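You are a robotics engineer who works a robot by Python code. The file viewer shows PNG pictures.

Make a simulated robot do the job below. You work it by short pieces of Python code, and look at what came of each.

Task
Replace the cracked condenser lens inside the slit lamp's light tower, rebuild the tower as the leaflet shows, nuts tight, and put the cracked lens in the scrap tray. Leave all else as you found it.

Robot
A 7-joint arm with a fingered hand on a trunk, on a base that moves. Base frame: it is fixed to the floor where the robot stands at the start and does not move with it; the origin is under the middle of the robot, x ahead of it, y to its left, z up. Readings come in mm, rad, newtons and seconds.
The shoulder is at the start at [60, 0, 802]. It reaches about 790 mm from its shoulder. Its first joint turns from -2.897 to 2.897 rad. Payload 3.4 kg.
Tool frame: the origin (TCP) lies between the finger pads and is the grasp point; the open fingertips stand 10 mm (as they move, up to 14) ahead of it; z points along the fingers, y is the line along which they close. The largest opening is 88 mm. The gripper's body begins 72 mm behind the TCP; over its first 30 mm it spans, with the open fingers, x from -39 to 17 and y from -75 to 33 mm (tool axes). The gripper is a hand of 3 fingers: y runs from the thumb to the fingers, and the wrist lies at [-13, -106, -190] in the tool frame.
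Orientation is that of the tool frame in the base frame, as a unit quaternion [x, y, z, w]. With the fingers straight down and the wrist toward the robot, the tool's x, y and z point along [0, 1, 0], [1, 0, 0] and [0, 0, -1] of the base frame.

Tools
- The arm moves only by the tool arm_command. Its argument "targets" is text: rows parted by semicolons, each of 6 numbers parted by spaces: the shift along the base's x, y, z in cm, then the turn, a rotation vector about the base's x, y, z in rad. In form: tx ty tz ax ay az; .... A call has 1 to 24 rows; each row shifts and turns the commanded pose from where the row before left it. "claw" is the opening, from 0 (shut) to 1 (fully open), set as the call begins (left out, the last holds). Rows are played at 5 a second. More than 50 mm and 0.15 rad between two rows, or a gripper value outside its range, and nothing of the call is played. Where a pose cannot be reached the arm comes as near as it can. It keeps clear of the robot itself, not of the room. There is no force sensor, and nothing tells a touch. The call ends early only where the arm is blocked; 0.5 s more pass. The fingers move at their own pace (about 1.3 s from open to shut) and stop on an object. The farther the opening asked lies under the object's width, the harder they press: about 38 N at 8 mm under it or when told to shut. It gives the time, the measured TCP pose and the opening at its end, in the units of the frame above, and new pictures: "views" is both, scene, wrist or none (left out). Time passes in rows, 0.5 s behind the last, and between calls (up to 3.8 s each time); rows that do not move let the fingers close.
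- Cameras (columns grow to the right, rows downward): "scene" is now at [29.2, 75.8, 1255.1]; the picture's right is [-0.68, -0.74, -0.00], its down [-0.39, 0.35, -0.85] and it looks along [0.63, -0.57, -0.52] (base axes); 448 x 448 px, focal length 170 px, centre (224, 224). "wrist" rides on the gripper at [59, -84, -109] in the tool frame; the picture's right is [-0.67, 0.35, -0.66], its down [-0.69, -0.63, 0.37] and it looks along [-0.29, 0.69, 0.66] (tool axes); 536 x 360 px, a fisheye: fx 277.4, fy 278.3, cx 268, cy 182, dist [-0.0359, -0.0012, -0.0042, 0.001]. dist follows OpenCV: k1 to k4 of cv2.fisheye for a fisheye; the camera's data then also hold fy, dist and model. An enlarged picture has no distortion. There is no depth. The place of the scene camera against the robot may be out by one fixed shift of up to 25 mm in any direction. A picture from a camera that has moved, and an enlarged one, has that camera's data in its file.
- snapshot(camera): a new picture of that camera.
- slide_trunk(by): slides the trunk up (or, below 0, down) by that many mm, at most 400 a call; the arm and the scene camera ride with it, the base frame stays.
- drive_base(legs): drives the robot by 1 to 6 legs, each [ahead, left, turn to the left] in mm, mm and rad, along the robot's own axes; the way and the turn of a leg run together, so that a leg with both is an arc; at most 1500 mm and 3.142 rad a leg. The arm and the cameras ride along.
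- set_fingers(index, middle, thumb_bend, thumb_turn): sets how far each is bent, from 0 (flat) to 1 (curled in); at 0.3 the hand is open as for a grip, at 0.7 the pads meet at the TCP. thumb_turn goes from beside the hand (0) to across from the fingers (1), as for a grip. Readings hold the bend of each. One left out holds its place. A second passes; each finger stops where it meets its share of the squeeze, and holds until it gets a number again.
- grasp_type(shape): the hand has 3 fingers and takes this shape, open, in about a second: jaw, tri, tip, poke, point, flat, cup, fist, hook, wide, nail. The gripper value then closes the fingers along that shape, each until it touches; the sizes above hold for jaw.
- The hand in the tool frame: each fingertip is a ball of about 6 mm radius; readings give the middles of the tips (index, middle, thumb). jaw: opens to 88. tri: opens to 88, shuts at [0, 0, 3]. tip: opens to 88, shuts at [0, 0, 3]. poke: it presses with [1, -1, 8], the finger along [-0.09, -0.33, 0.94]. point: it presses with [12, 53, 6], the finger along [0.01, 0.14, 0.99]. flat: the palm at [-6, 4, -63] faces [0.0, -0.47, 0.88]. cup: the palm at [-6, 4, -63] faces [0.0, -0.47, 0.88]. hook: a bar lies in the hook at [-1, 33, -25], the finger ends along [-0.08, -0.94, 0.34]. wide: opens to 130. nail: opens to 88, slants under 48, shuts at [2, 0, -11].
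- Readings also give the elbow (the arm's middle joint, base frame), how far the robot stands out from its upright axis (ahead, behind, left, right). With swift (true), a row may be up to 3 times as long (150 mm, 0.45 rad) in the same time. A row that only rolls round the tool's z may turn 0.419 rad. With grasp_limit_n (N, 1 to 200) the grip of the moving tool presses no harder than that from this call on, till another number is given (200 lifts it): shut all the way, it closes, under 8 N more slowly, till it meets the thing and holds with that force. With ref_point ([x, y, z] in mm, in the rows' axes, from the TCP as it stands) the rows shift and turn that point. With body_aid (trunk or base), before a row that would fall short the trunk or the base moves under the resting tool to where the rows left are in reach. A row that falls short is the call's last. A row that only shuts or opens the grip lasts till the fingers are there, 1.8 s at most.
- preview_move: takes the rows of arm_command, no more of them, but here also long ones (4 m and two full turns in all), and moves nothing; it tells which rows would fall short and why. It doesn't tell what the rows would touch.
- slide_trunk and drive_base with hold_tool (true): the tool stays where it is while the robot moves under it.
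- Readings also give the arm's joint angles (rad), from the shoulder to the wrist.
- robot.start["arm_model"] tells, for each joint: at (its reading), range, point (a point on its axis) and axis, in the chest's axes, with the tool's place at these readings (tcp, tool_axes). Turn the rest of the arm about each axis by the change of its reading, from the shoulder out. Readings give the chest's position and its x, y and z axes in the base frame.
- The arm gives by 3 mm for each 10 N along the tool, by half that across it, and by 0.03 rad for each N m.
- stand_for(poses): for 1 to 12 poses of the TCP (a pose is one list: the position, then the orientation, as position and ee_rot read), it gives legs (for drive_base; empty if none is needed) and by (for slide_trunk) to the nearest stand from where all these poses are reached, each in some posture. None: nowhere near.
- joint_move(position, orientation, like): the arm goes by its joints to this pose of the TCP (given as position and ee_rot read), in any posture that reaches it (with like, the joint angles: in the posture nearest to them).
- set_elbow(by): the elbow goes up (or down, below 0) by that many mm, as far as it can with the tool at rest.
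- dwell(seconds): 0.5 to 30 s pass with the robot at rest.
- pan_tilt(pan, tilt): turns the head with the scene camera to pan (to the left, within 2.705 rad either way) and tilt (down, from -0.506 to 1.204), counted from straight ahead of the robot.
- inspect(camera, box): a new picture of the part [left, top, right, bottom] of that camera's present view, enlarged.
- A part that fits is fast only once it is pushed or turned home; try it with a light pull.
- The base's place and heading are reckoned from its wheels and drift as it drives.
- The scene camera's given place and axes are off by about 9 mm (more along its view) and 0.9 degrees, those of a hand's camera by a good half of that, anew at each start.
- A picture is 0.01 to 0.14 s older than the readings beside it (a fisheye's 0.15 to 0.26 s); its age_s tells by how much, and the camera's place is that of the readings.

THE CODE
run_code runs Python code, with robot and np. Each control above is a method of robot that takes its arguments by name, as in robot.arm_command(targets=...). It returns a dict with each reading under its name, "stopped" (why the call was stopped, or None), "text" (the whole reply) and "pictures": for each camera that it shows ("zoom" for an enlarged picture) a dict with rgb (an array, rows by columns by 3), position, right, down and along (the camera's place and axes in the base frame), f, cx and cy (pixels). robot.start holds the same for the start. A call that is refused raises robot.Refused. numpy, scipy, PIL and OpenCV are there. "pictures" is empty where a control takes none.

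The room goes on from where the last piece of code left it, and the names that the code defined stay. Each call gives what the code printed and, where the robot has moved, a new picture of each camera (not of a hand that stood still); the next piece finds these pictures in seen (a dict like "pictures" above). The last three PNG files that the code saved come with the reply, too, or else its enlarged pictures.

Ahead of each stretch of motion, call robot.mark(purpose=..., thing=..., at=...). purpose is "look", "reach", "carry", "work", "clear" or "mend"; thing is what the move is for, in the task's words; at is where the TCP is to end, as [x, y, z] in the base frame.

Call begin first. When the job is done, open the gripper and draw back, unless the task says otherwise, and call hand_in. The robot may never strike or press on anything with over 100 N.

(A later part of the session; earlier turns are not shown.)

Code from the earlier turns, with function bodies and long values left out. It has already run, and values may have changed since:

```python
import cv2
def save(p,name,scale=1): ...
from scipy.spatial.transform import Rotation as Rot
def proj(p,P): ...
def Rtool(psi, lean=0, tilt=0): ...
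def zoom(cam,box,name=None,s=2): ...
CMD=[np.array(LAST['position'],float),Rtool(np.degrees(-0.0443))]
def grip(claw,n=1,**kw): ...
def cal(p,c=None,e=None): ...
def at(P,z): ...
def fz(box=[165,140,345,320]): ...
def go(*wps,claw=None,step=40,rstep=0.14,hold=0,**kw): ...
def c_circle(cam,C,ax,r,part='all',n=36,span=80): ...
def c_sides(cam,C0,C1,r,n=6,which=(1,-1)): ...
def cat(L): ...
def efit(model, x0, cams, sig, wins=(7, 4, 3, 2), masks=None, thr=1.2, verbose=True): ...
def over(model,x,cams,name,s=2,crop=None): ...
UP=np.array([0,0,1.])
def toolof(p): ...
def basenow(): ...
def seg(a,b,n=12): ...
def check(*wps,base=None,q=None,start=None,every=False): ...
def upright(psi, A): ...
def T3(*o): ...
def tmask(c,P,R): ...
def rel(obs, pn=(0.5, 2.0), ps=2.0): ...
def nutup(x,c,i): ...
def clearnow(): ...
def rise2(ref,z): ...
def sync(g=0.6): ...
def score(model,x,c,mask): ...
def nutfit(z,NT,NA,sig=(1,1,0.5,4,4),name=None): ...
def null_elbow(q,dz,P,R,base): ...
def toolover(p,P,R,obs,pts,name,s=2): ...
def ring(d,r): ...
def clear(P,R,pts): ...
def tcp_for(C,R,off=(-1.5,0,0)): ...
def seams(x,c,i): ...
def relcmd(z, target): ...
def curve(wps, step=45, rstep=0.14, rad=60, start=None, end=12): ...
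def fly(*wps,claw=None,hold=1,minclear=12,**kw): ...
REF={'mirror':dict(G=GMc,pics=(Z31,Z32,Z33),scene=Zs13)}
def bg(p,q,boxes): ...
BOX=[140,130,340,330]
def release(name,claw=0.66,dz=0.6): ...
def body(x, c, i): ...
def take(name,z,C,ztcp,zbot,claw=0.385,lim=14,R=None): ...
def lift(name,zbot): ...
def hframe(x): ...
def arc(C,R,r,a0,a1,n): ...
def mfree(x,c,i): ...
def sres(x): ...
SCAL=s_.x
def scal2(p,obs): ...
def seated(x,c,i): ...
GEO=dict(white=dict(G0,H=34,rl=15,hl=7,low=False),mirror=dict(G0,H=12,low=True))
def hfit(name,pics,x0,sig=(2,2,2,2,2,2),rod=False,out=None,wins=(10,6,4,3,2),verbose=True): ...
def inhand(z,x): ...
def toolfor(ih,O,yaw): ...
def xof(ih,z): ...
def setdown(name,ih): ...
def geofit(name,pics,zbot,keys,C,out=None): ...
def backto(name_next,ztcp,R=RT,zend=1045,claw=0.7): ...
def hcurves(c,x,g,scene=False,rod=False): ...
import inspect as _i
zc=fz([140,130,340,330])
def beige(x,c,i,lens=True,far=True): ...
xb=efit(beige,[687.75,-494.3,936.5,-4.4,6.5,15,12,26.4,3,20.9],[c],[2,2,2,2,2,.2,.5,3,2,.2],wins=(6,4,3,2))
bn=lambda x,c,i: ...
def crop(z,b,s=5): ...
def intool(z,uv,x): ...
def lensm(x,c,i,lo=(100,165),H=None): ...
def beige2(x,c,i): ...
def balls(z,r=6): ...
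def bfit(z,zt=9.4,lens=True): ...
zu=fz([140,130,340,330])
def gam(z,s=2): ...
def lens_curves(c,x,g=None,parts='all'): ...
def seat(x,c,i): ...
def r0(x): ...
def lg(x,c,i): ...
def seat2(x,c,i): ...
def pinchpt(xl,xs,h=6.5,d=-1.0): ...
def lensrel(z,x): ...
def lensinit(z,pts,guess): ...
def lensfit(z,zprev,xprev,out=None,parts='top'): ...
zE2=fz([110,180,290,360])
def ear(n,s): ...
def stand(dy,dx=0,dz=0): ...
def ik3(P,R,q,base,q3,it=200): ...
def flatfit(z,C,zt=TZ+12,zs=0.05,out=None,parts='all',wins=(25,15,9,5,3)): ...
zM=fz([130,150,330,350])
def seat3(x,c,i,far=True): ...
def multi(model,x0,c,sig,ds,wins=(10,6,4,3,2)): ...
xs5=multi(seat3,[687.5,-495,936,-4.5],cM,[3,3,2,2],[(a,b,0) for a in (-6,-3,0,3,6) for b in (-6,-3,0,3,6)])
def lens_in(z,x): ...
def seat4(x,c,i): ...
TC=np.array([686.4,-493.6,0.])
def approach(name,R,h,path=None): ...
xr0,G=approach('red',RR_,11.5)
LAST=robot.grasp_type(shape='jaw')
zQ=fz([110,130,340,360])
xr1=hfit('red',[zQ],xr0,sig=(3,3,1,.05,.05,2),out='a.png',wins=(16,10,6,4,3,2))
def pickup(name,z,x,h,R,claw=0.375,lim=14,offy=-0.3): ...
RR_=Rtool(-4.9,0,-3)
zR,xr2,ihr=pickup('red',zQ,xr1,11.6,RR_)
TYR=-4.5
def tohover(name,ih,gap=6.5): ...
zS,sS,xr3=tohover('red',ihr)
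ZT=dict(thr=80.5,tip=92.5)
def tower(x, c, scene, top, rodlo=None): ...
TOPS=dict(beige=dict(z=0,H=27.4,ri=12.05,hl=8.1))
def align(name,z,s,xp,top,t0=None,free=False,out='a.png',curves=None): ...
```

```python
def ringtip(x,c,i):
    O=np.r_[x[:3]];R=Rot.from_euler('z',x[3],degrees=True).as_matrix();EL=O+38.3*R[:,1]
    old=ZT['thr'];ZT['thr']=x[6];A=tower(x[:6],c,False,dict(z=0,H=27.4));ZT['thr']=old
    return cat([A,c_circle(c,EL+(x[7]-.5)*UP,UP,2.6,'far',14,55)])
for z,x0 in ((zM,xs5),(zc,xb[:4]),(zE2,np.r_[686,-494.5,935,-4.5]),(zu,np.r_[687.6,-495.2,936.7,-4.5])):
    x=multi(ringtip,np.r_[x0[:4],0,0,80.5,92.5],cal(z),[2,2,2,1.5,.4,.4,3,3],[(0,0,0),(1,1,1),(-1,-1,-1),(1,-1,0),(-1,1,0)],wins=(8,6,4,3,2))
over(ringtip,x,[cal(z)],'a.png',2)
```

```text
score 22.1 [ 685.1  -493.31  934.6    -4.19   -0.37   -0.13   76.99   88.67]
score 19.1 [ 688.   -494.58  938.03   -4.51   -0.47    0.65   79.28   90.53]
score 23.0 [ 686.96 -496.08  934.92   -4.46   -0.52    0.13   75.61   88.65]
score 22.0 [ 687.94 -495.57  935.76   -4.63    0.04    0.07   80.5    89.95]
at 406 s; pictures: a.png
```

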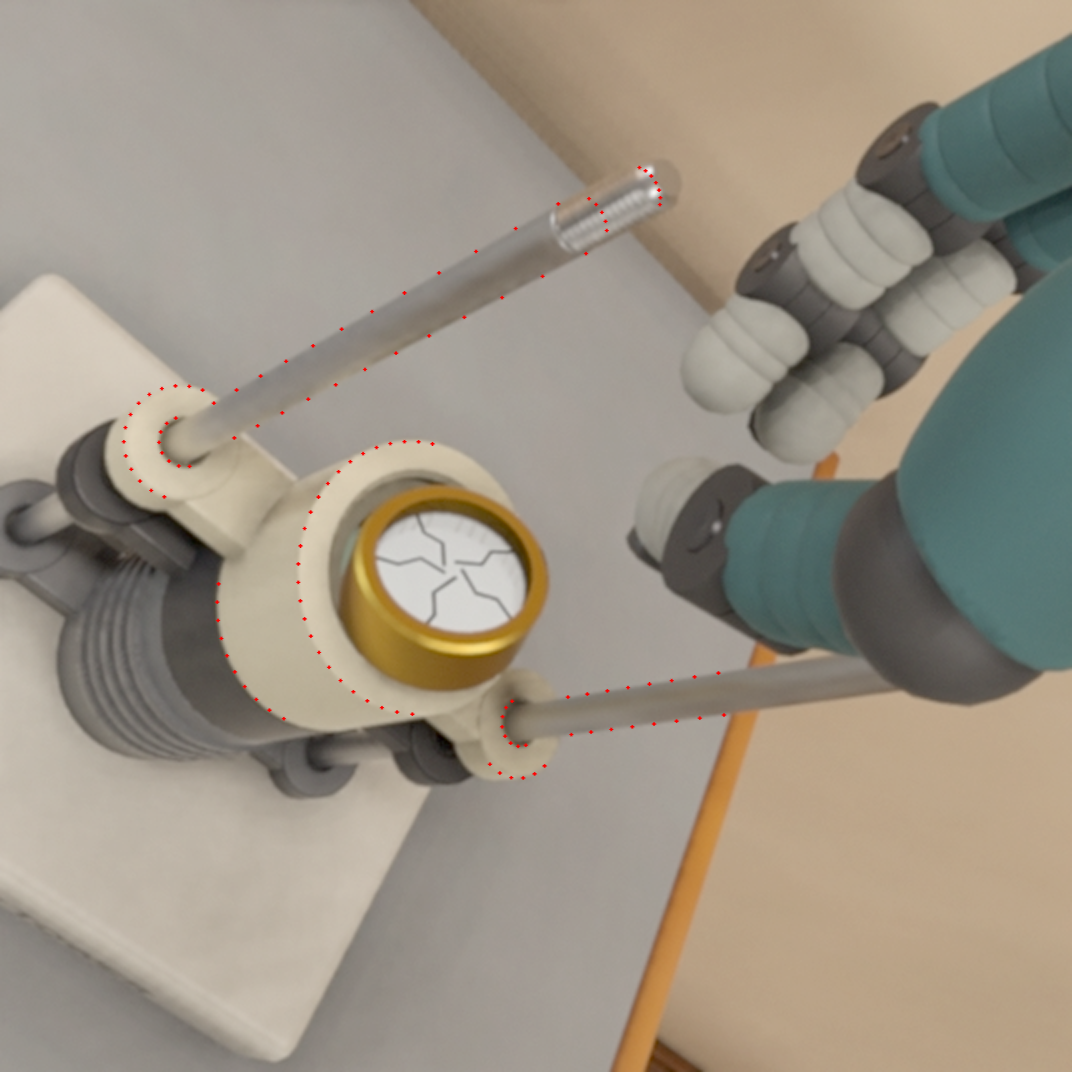

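```python
src=_i.getsource(tower).replace("c_circle(c,EL+ZT['thr']*UP,UP,3,'far',10,40)","c_circle(c,EL+ZT['thr']*UP,UP,3,'near',14,60)");exec(src)
def ringtip(x,c,i):
    O=np.r_[x[:3]];R=Rot.from_euler('z',x[3],degrees=True).as_matrix();EL=O+38.3*R[:,1]
    old=ZT['thr'];ZT['thr']=x[6];A=tower(x[:6],c,False,dict(z=0,H=27.4));ZT['thr']=old
    return cat([A,c_circle(c,EL+(x[7]-.2)*UP,UP,2.5,'far',14,55)])
out=[]
for z,x0 in ((zM,xs5),(zc,np.r_[687.7,-494.2,937.5,-4.5]),(zE2,np.r_[686.9,-496,935,-4.5]),(zu,np.r_[687.9,-495.5,936,-4.5])):
    x=multi(ringtip,np.r_[x0[:4],0,0,80,92.5],cal(z),[2,2,2,1.5,.4,.4,3,3],[(0,0,0),(1,-1,-1),(-1,1,1)],wins=(6,4,3,2))
    c=cal(z);im=gam(z,1).copy()
    for u,v in proj(c,ringtip(x,c,0)[0]): cv2.circle(im,(int(u),int(v)),0,(255,0,0),-1)
    u,v=proj(c,np.r_[x[:2]+[3,38.2],x[2]+86])[0].astype(int);u=np.clip(u,50,480);v=np.clip(v,50,480);out.append(cv2.resize(im[v-50:v+50,u-50:u+50],None,fx=4,fy=4,interpolation=cv2.INTER_CUBIC))
save(np.hstack(out),'a.png')
```

```text
score 21.6 [ 685.11 -493.37  934.85   -4.17   -0.42    0.02   79.68   93.55]
score 19.4 [ 688.04 -494.6   938.     -4.53   -0.49    0.66   79.72   90.34]
score 22.7 [ 687.   -496.19  935.15   -4.44   -0.61    0.31   79.05   93.12]
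score 22.2 [ 687.96 -495.58  935.72   -4.64    0.04    0.08   78.55   92.91]
at 406 s; pictures: a.png
```

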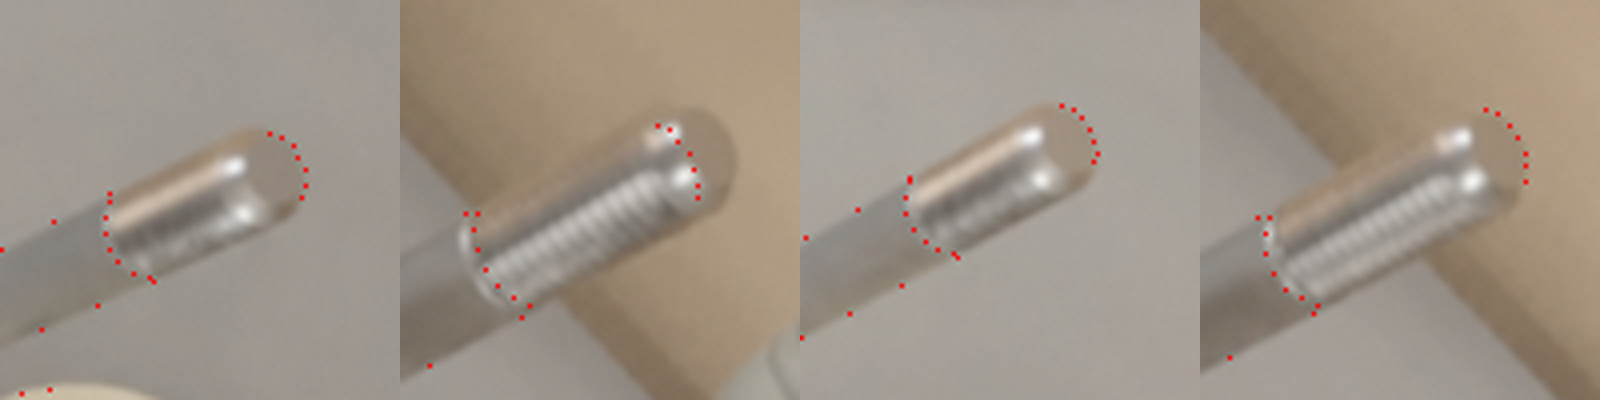

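```python
ZT.update(thr=79.1,tip=93.1)
xa=align('red',zS,sS,xr3,'beige')
def correct(x,gap,kt=0.8):
    # hand pose that puts the part level on the rods' axis, 'gap' over their tips
    O,R=hframe(x[6:12]);D=Rot.from_euler('z',x[3]-x[11],degrees=True).as_matrix()@Rot.from_rotvec([-kt*x[9]/100,-kt*x[10]/100,0]).as_matrix()
    return x[:3]+[0,0,ZT['tip']+gap],O,D
def apply(z,x,gap,kt=0.8):
    T,O,D=correct(x,gap,kt);P=toolof(z)[0];Pn=T+D@(P-O);return z['cmd'][0]+Pn-P,D@z['cmd'][1]
Pn,Rn=apply(zS,xa,2.5);print(Pn-CMD[0],Rot.from_matrix(Rtool(-5).T@Rn).as_euler('xyz',degrees=True))
go((Pn,Rn,3),hold=1)
zT=fz(BOX);sT=zoom('scene',[198,198,236,236])
xb_=align('red',zT,sT,xof(inhand(zS,xa[6:12]),zT),'beige',t0=xa[:6])
```

```text
score 22.9 [ 686.34 -493.72  938.35   -4.6    -0.02    0.09]
fit [ 686.29 -493.62  938.37   -4.45    0.03   -0.02  684.45 -492.12 1035.71    3.92    2.21   -3.43    0.25    0.61] sd [0.12 0.09 0.19 0.08 0.09 0.08 0.16 0.1  0.15 0.28 0.45 0.17 0.06 0.05] rms 0.69 n 374
left hole - rod [-2.5   1.51] gap 5.7 | right [-1.18  1.48] gap 2.8 | yaw 1.02 tilt [3.9 2.2]
[ 1.69181343 -1.14625065 -1.82246872] [-1.77251496 -5.96099822  2.37864068]
t 407.0 pos [ 687.5 -491.  1044.6] psi -7.1 err [ 0.2  0.8 -0.3] [0.24 0.24 0.13] w 35.0 q [ 0.92  0.27  0.6   1.83 -0.1   0.41 -0.26] elb [299.2, -383.6, 1345.2] chest z 1101.1  
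score 21.8 [ 686.65 -494.87  936.65   -4.6    -0.14    0.21]
fit [ 686.36 -494.61  936.34   -4.33    0.25   -0.18  686.64 -495.33 1032.23   -0.68    2.21   -4.1    -0.63   -0.11] sd [0.12 0.1  0.19 0.08 0.08 0.07 0.16 0.1  0.15 0.3  0.46 0.18 0.06 0.05] rms 0.66 n 364
left hole - rod [ 0.12 -0.71] gap 2.5 | right [ 0.44 -0.73] gap 3.1 | yaw 0.24 tilt [-0.7  2.2]
at 407 s; pictures: scene, wrist, a.png
```

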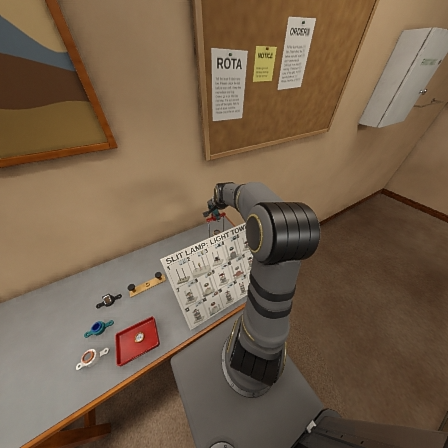

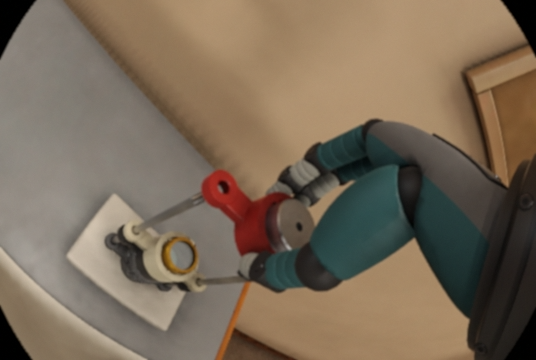

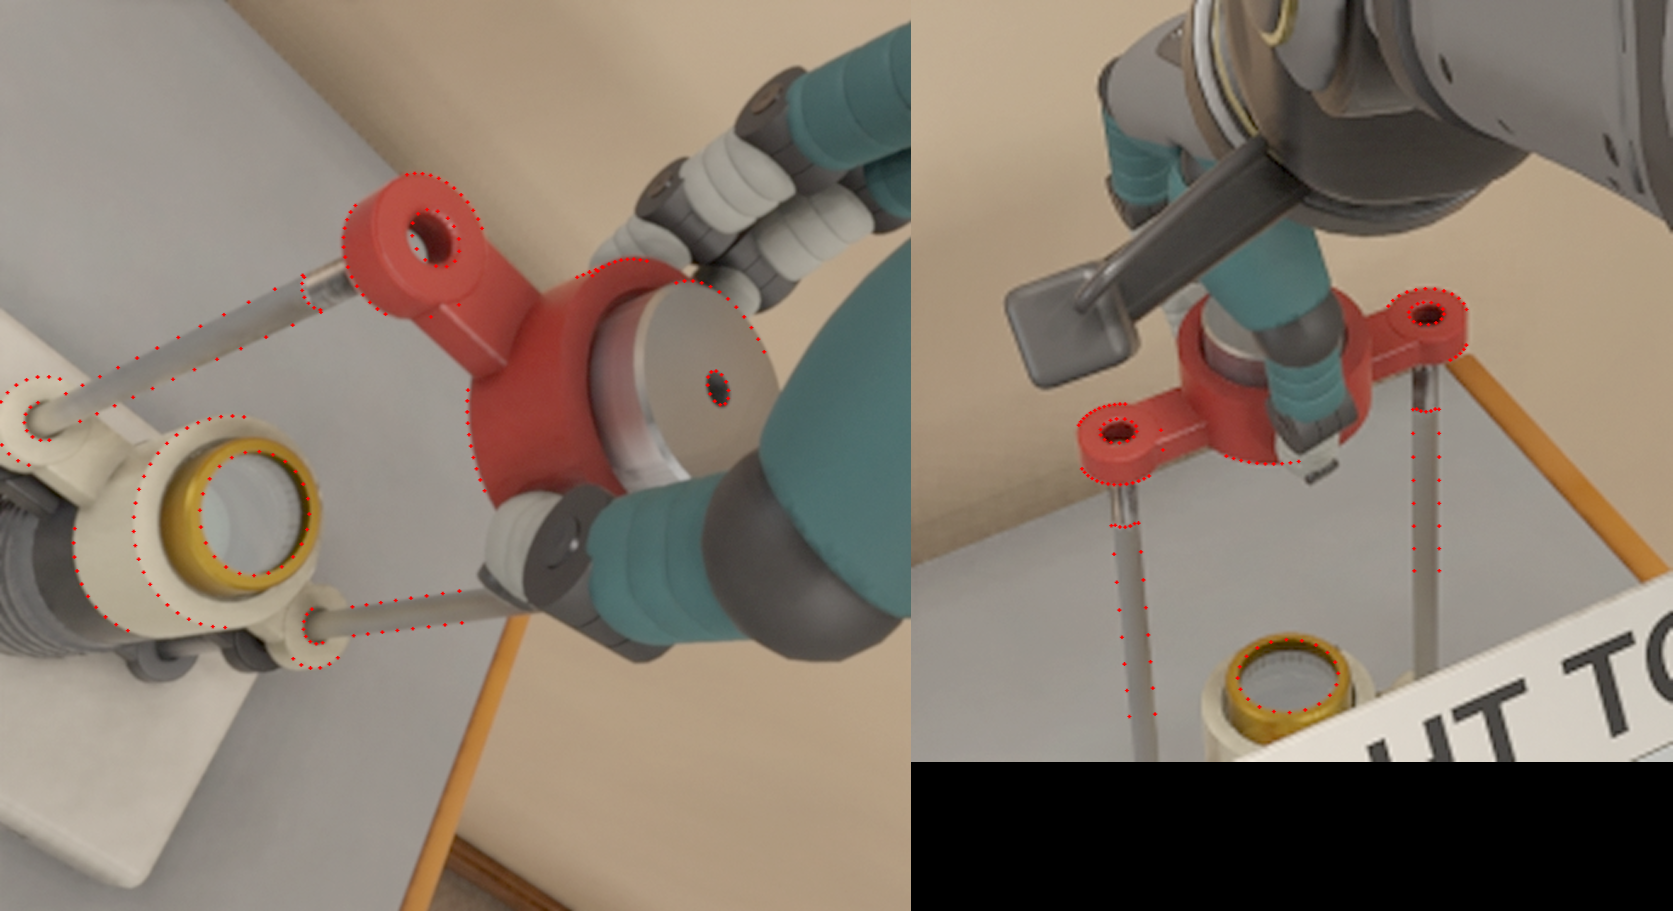

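```python
P1=CMD[0]+[-0.2,0.5,0]
go((P1-[0,0,2],Rn),(P1-[0,0,12],Rn,3),hold=1)
zU=fz(BOX);sU=zoom('scene',[198,198,236,236]);print(LAST['fingertips'])
save(np.hstack([crop(zU,(120,40,480,400),2),crop(sU,(40,60,400,420),2)]),'a.png')
```

```text
t 408.7 pos [ 688.4 -491.3 1032.2] psi -7.1 err [ 1.3 -0.  -0.7] [0.24 0.24 0.13] w 34.2 q [ 0.9   0.29  0.58  1.85 -0.12  0.38 -0.25] elb [306.0, -383.9, 1343.1] chest z 1101.1  
[[4.7, 21.7, 3.3], [-10.2, 22.8, 3.9], [-0.4, -24.5, 1.6]]
at 409 s; pictures: scene, wrist, a.png
```

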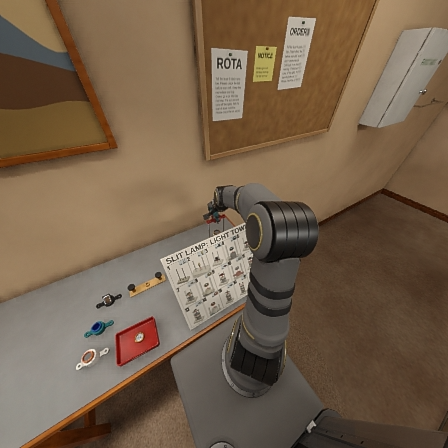

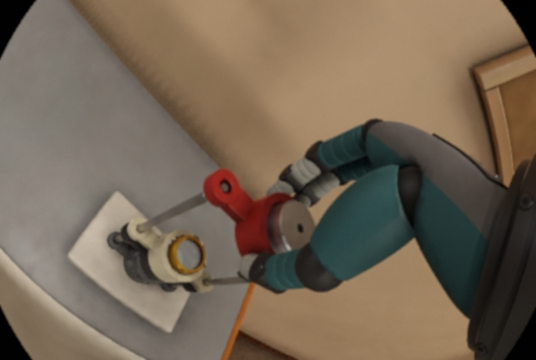

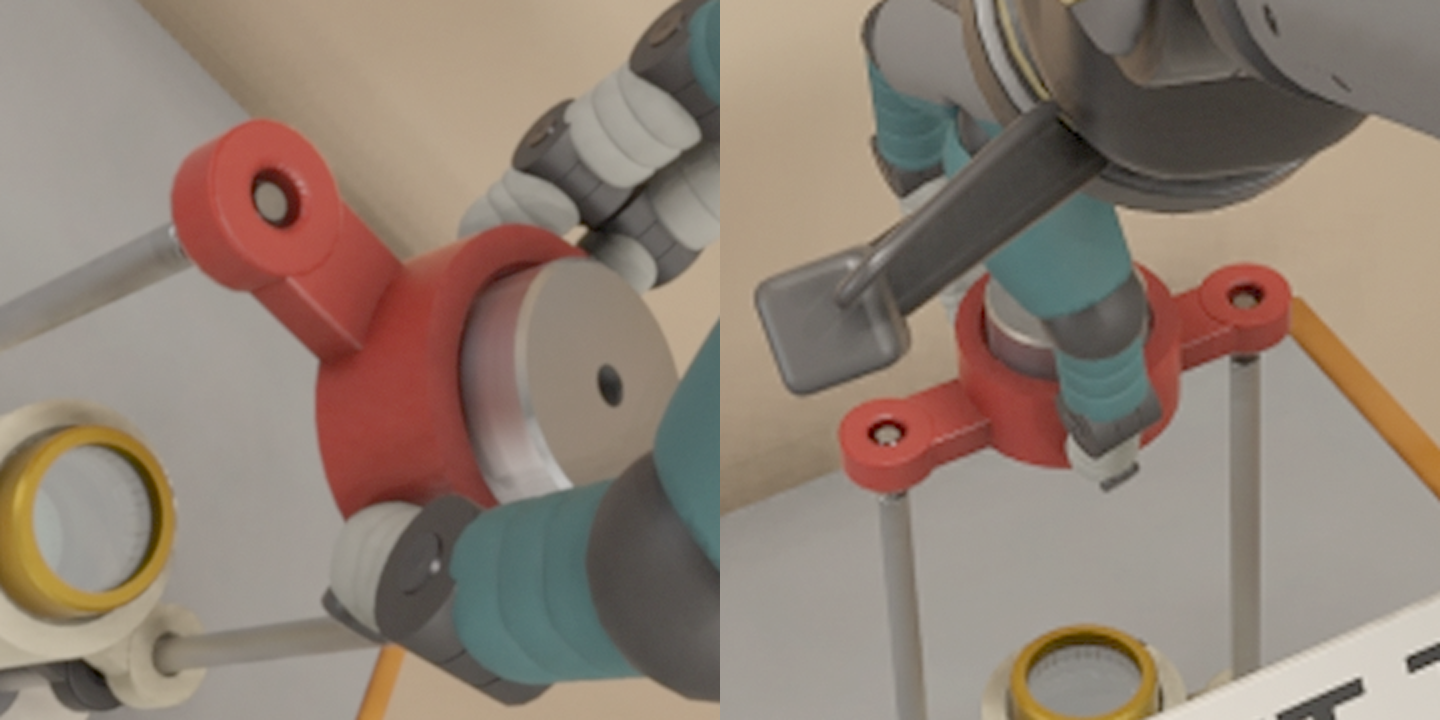

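```python
check((CMD[0]-[0,0,85],Rn))
go((CMD[0]-[0,0,72],Rn),step=14,hold=1)
zV=fz(BOX);cV=cal(zV);xr5=hfit('red',[zV],xof(inhand(zT,xb_[6:12]),zV),sig=(1.5,1.5,1.5,2,2,1.5),rod=True);print(LAST['fingertips'],clearnow())
def below(x,c,i,H=27.4,a=(60,170),zl=None):
    O=np.r_[x[:3]];R=Rot.from_euler('z',x[3],degrees=True).as_matrix();E=O+38.3*R[:,1]+(8.8-H)*UP
    return cat([arc(O-.3*UP,R,20.94,a[0],a[1],20),arc(O-(H-.3)*UP,R,20.94,120,190,12),arc(E,R,3.96,60,230,10),arc(E-.3*UP,R,9.1,40,200,16),c_sides(c,E+10*UP,E+22*UP,3,4),c_sides(c,E+62*UP,E+90*UP,3,6)])
xq=multi(below,np.r_[xr5[:3]-[0,0,11.5],-4.5],cV,[2,2,2,2],[(0,0,0),(1,-1,-1),(-1,1,1),(0,0,2),(0,0,-2)])
over(lambda x,c,i:cat([below(xq,c,i),hcurves(c,xr5,GEO['red'],rod=True)]),0,[cV],'a.png',2);print('red - beige',xr5[:3]-xq[:3])
```

```text
{'upper': 243, 'fore': 12, 'wrist': 12, 'cam': 24, 'palm': 54, 'fing': 76, '-err': 0, 'q6': 13, 'q4': 189} end q [ 0.74  0.43  0.41  1.94 -0.25  0.13 -0.14] elbow [ 339. -401. 1324.]
t 411.0 pos [ 686.9 -491.3  961.2] psi -7.1 err [-0.2 -0.   0.3] [0.24 0.24 0.13] w 34.4 q [ 0.77  0.42  0.44  1.92 -0.22  0.17 -0.18] elb [331.2, -399.4, 1328.8] chest z 1101.1  
red score 24.4 [ 687.66 -493.39  949.05   -1.67   -0.54   -4.18] in tool [-2.52 -0.26 11.93]
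[[5.0, 22.5, 3.7], [-9.6, 23.0, 2.1], [-0.4, -24.5, 1.6]] {'upper': np.float64(243.26819243966224), 'fore': np.float64(23.86388261892813), 'wrist': np.float64(21.561470213875076), 'cam': np.float64(26.46407812684682), 'palm': np.float64(55.295393800642515), 'fing': np.float64(92.43283363552449)}
score 21.6 [ 687.75 -492.98  936.9    -4.28]
red - beige [-0.08847072 -0.41269276 12.14497561]
at 411 s; pictures: scene, wrist, a.png
```

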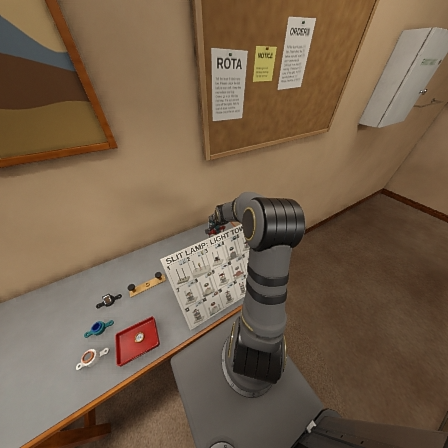

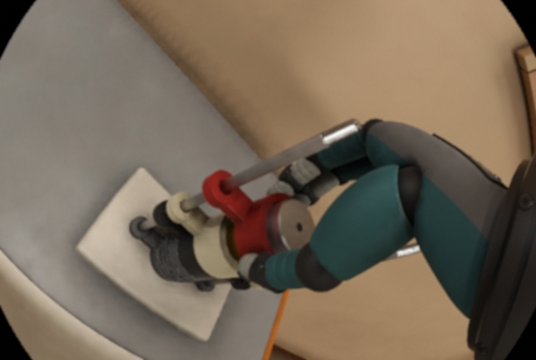

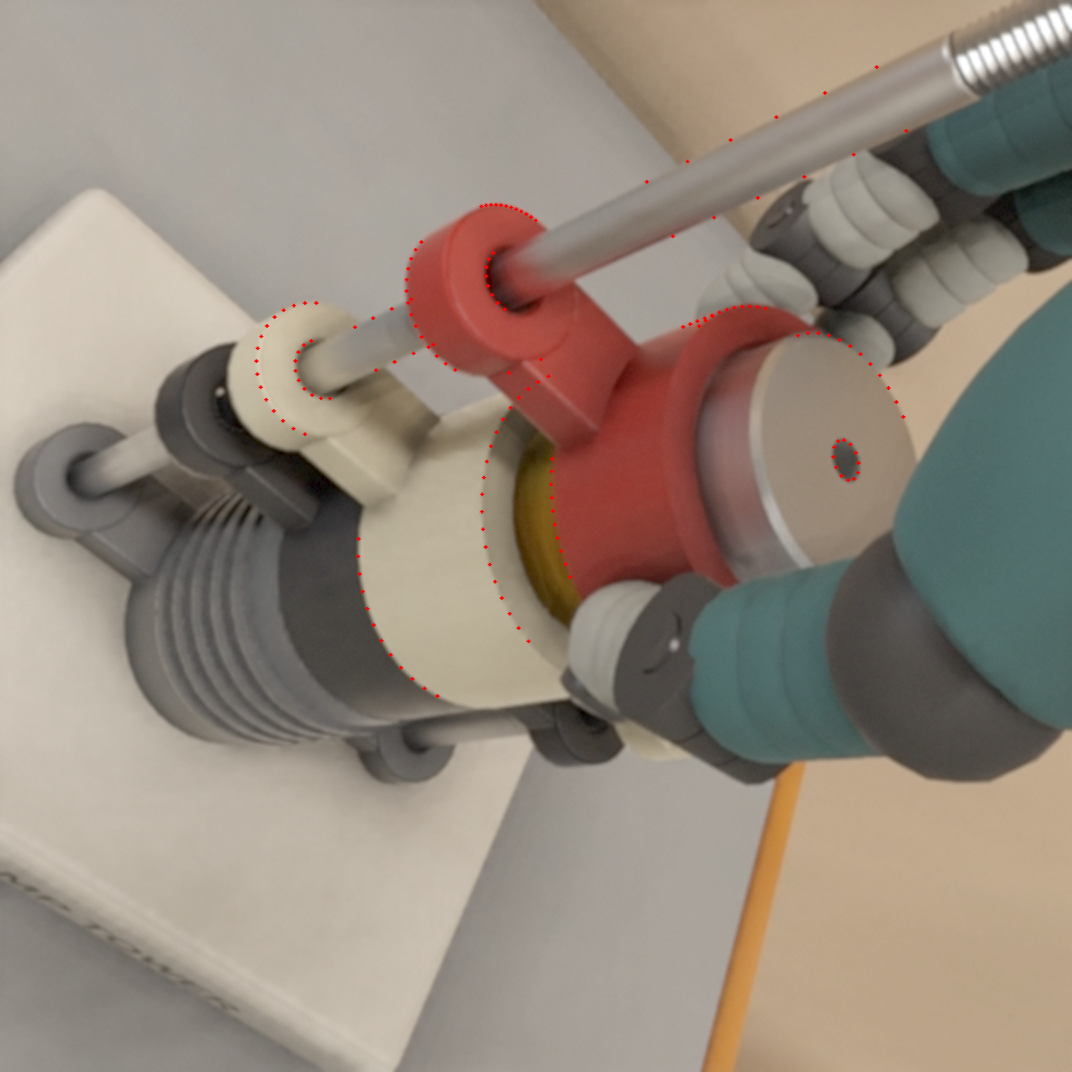

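```python
GR=CMD[0]+[0,0.3,-13.4]
go((GR,Rn,4),hold=1)
zW=fz(BOX)
robot.mark(purpose='clear',thing='red housing',at=[TC[0],TC[1],1060])
grip(0.66,n=2)
go((GR+[0,0,18],Rn,10),hold=1)
zX=fz(BOX);cX=cal(zX);P,R=toolof(zX)
xr6=hfit('red',[zX],np.r_[xof(inhand(zV,xr5),zX)[:3]-[0,0,17],0,0,-4.3],sig=(2,2,2,1,1,1.5),rod=True)
xq=multi(lambda x,c,i:below(x,c,i,a=(115,165)),np.r_[xr6[:3],-4.5],cX,[1,1,1,2],[(0,0,0),(1,-1,-1),(-1,1,1)]);print('red - beige',xr6[:3]-xq[:3])
save(np.hstack([crop(z,(40,80,480,420),2) for z in (zW,zX)]),'a.png')
```

```text
t 412.8 pos [ 688.7 -491.5  947.6] psi -7.1 err [ 1.6 -0.5  0.1] [0.24 0.24 0.13] w 34.4 q [ 0.74  0.44  0.4   1.93 -0.23  0.14 -0.16] elb [345.2, -401.4, 1324.6] chest z 1101.1  
t 414.4 pos [ 688.7 -491.4  947.8] psi -7.1 err [ 1.6 -0.4  0.3] [0.24 0.24 0.13] w 58.3 q [ 0.74  0.44  0.4   1.93 -0.23  0.14 -0.16] elb [341.8, -399.8, 1323.5] chest z 1101.1  
t 415.4 pos [ 688.3 -490.2  965.6] psi -7.1 err [1.2 0.8 0.1] [0.24 0.24 0.13] w 58.3 q [ 0.78  0.41  0.44  1.92 -0.21  0.18 -0.18] elb [331.6, -397.5, 1330.1] chest z 1101.1  
red score 24.6 [ 687.81 -493.94  936.8    -0.1     0.16   -3.83] in tool [-1.56  0.33 28.72]
score 20.7 [ 686.59 -493.15  939.45   -4.21]
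red - beige [ 1.22045396 -0.78758343 -2.65214178]
at 415 s; pictures: scene, wrist, a.png
```

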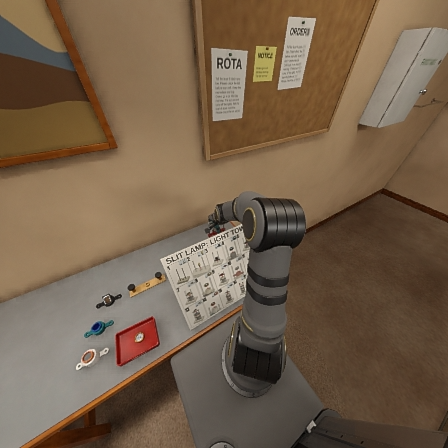

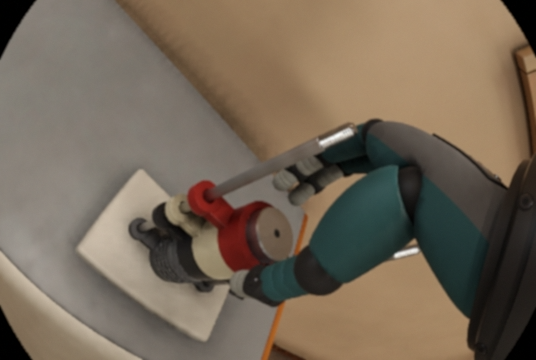

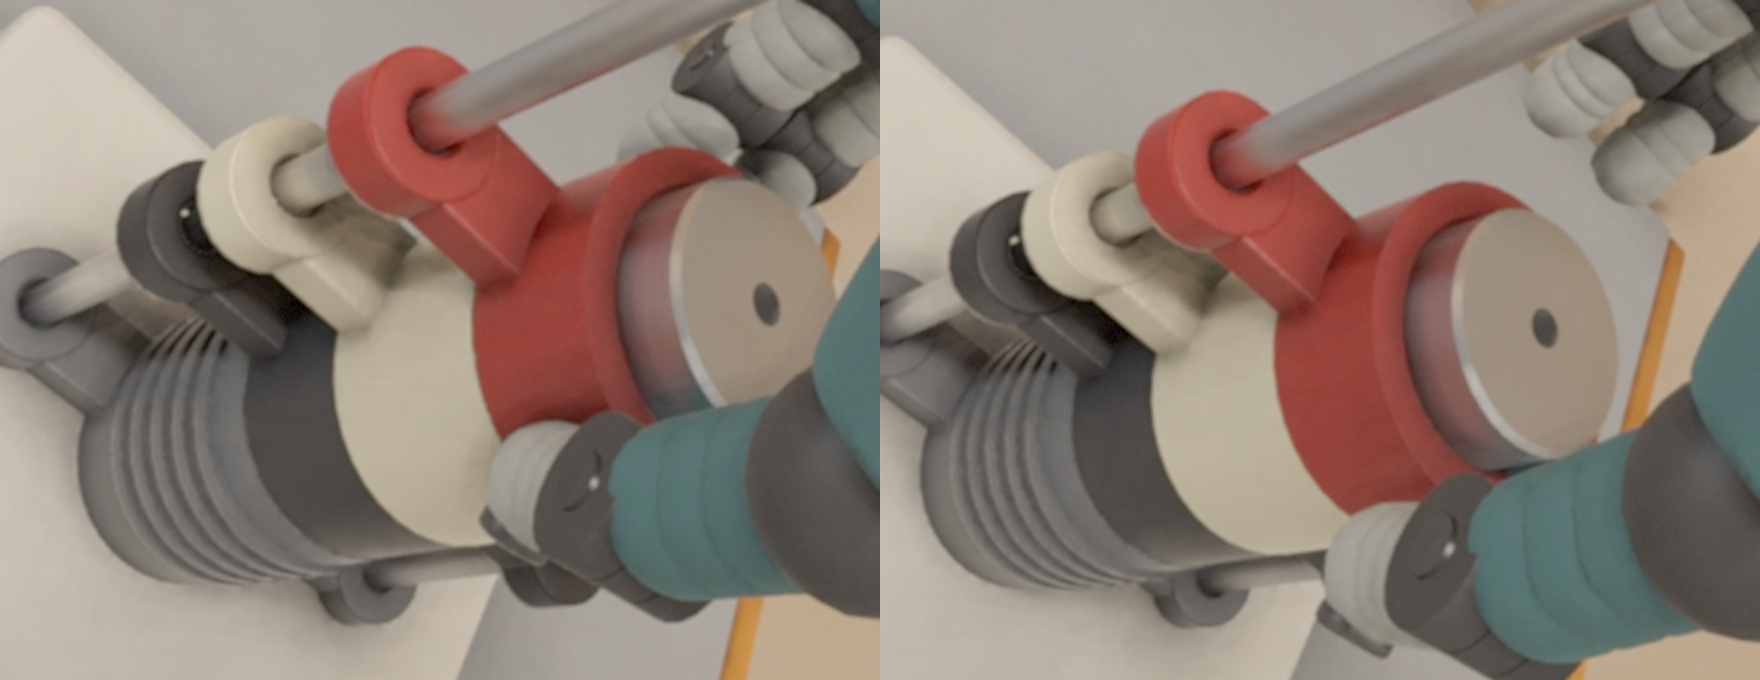

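```python
print(REF['teal']['x'],REF['white']['x'],REF['mirror']['x'],[REF[n].get('h') for n in ('teal','white','mirror')])
SH=np.array([-1.2,2.6,0])
RTe=Rtool(REF['teal']['x'][5])
xt0,G=approach('teal',RTe,14)
fly((at(CMD[0],1062),Rn),([690,-400,1075],RTe),([690,-130,1070],RTe),([(690+2*G[0])/3,G[1]-25,1020],RTe),(G+[0,0,90],RTe),(G+[0,0,44],RTe))
zQ=fz([110,130,340,360]);xt1=hfit('teal',[zQ],xt0,sig=(3,3,1,.05,.05,2),out='a.png',wins=(16,10,6,4,3,2));print(toolof(zQ)[0],CMD[0])
```

```text
Traceback (most recent call last):
  File "code153", line 1, in <module>
    print(REF['teal']['x'],REF['white']['x'],REF['mirror']['x'],[REF[n].get('h') for n in ('teal','white','mirror')])
                                             ~~~~~~~~~~~~~^^^^^
KeyError: 'x'
at 415 s; pictures: none, as the robot has not moved
```

```python
print(REF['teal']['x'],REF['white']['x'],list(REF['mirror'].keys()),[REF[n].get('h') for n in ('teal','white','mirror')])
SH=np.array([-1.2,2.6,0])
RTe=Rtool(REF['teal']['x'][5])
xt0,G=approach('teal',RTe,14)
fly((at(CMD[0],1062),Rn),([690,-400,1075],RTe),([690,-130,1070],RTe),([(690+2*G[0])/3,G[1]-25,1020],RTe),(G+[0,0,90],RTe),(G+[0,0,44],RTe))
zQ=fz([110,130,340,360]);xt1=hfit('teal',[zQ],xt0,sig=(3,3,1,.05,.05,2),out='a.png',wins=(16,10,6,4,3,2));print(toolof(zQ)[0],CMD[0])
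```

```text
[612.8233893   64.93072702 819.34661616   0.00035167  -0.00009377  -4.69973007] [524.8698668   92.3620675  819.80555669   0.00004627   0.00003935  -2.69000513] ['G', 'pics', 'scene', 'S', 'SR', 'down'] [14.399999999999977, 25.899999999999977, None]
path 19 {'upper': 171, 'fore': 51, 'wrist': 39, 'cam': 24, 'palm': 56, 'fing': 66, 'reach': 99}
t 420.1 pos [613.3  71.4 875.3] psi -4.5 err [ 1.2  2.1 -2.9] [ 0.16 -0.01  0.24] w 58.5 q [-0.61  0.91  0.52  1.48 -1.36  0.91  1.87] elb [409.8, -176.9, 1236.7] chest z 1101.7  
teal score 24.6 [609.09  66.27 819.06  -0.    -0.    -4.49] in tool [-4.54 -2.75 56.57]
[612.19085991  70.52117139 875.63621204] [612.0698615   69.30009487 878.2       ]
at 420 s; pictures: scene, wrist, a.png
```

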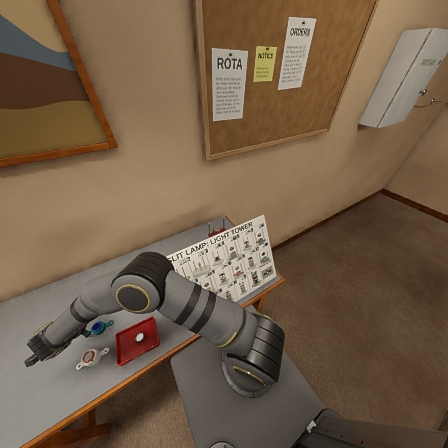

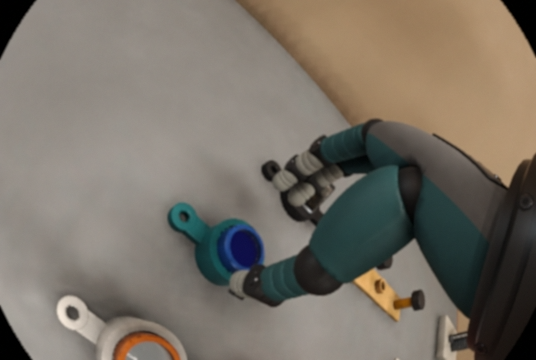

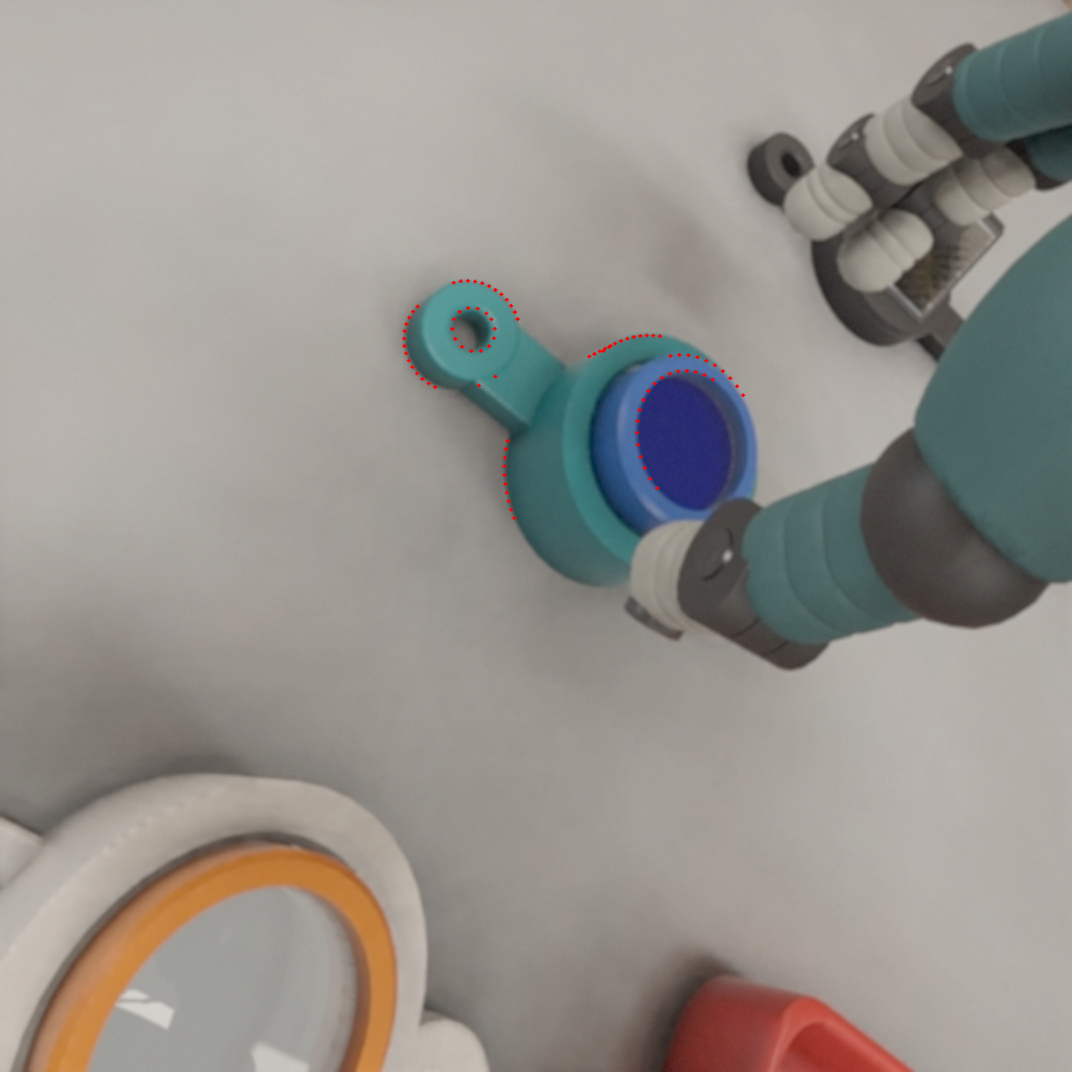

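```python
RTe=Rtool(-4.7)
zR,xt2,iht=pickup('teal',zQ,xt1,12.8,RTe,claw=0.375)
```

```text
G [609.4  66.8 834.4]
t 422.0 pos [610.8  68.5 832. ] psi -4.5 err [ 1.4  1.7 -2.4] [ 0.16 -0.01  0.24] w 58.5 q [-0.65  1.    0.46  1.47 -1.43  0.86  1.97] elb [412.3, -166.1, 1220.7] chest z 1101.7  
teal score 23.7 [608.92  66.29 818.08   0.01  -0.    -4.47] in tool [-1.33 -0.26 14.53]
t 423.8 pos [610.7  68.5 832. ] psi -4.5 err [ 1.3  1.7 -2.4] [ 0.16 -0.01  0.24] w 34.8 q [-0.65  1.    0.46  1.47 -1.43  0.86  1.97] elb [412.3, -166.1, 1220.7] chest z 1101.7  
[[5.6, 21.8, 2.5], [-9.6, 24.2, 3.1], [-1.3, -23.9, 3.1]]
t 425.4 pos [612.1  68.7 854.9] psi -4.5 err [ 2.7  1.9 -1.5] [ 0.16 -0.01  0.24] w 34.5 q [-0.64  0.94  0.48  1.49 -1.39  0.88  1.92] elb [412.7, -172.0, 1230.8] chest z 1101.7  
teal score 23.4 [613.38  65.31 837.21   2.79  -0.01  -2.36] in tool [-2.08  2.12 16.05]
[[5.6, 21.8, 2.5], [-9.6, 24.2, 3.1], [-0.3, -24.8, 2.1]]
at 425 s; pictures: scene, wrist, a.png
```

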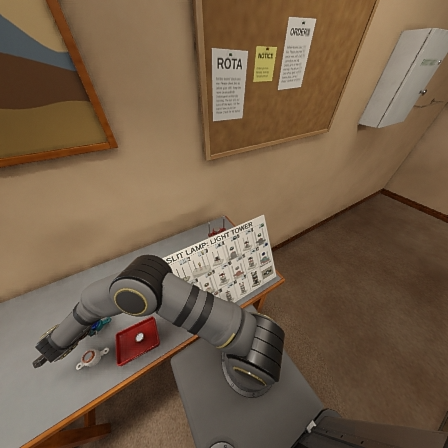

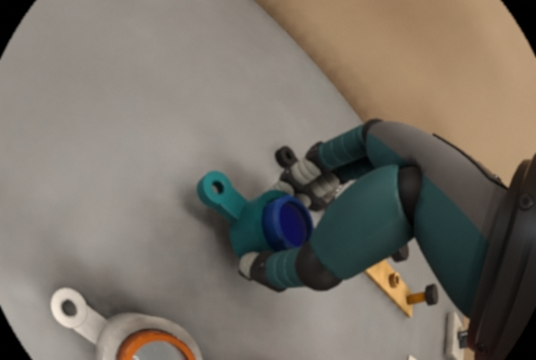

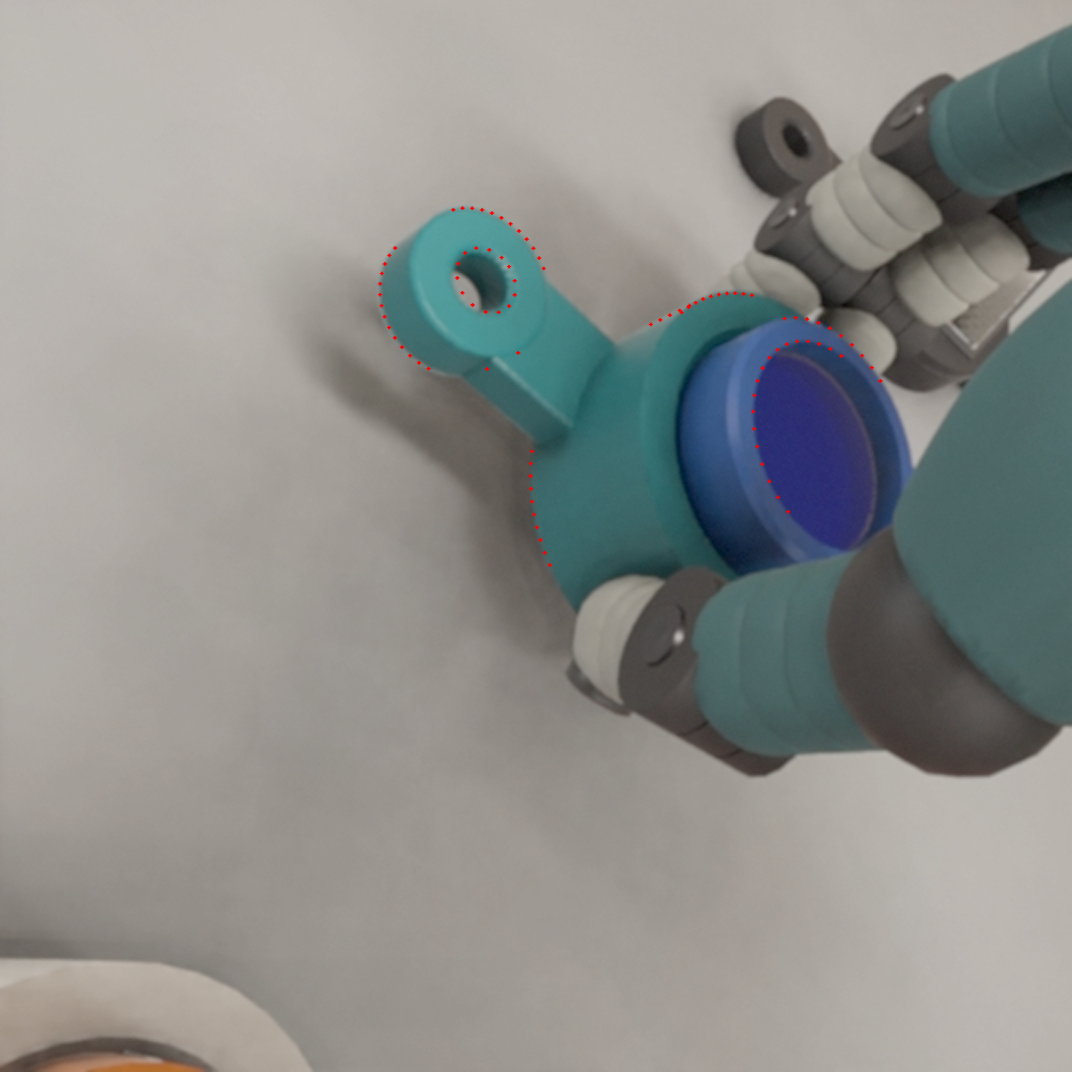

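```python
TOPS['red']=dict(z=18.6,H=18.6,rp=2.31,hl=8.3,rmax=45)
iht=(np.array([-1.6,0.3,14.2]),iht[1])
TC=np.array([687.0,-494.2,0])
zS,sS,xt3=tohover('teal',iht,gap=7.5)
xa=align('teal',zS,sS,xt3,'red')
```

```text
path 20 {'upper': 179, 'fore': 114, 'wrist': 79, 'cam': 71, 'palm': 88, 'fing': 65, 'reach': 99}
t 430.3 pos [ 688.3 -492.4 1048.4] psi -6.5 err [ 1.4 -0.2 -1.8] [ 0.01 -0.21  0.25] w 34.9 q [ 0.92  0.29  0.56  1.78  0.07  0.49 -0.41] elb [303.5, -388.0, 1344.1] chest z 1102.0  
teal score 23.8 [ 687.84 -495.28 1033.8    -0.82    0.86   -4.04] in tool [-2.24  1.57 14.96]
score 23.5 [ 685.91 -494.7   934.46   -4.61    0.15    0.02]
fit [ 685.78 -494.53  935.13   -4.32    0.07    0.07  687.96 -495.37 1033.29    0.09    2.25   -3.99   -0.89   -0.68] sd [0.12 0.08 0.22 0.08 0.09 0.08 0.17 0.08 0.18 0.27 0.39 0.18 0.06 0.06] rms 0.74 n 349
left hole - rod [ 1.96 -0.82] gap 5.0 | right [ 2.4  -0.85] gap 5.1 | yaw 0.33 tilt [0.1 2.3]
at 430 s; pictures: scene, wrist, a.png
```

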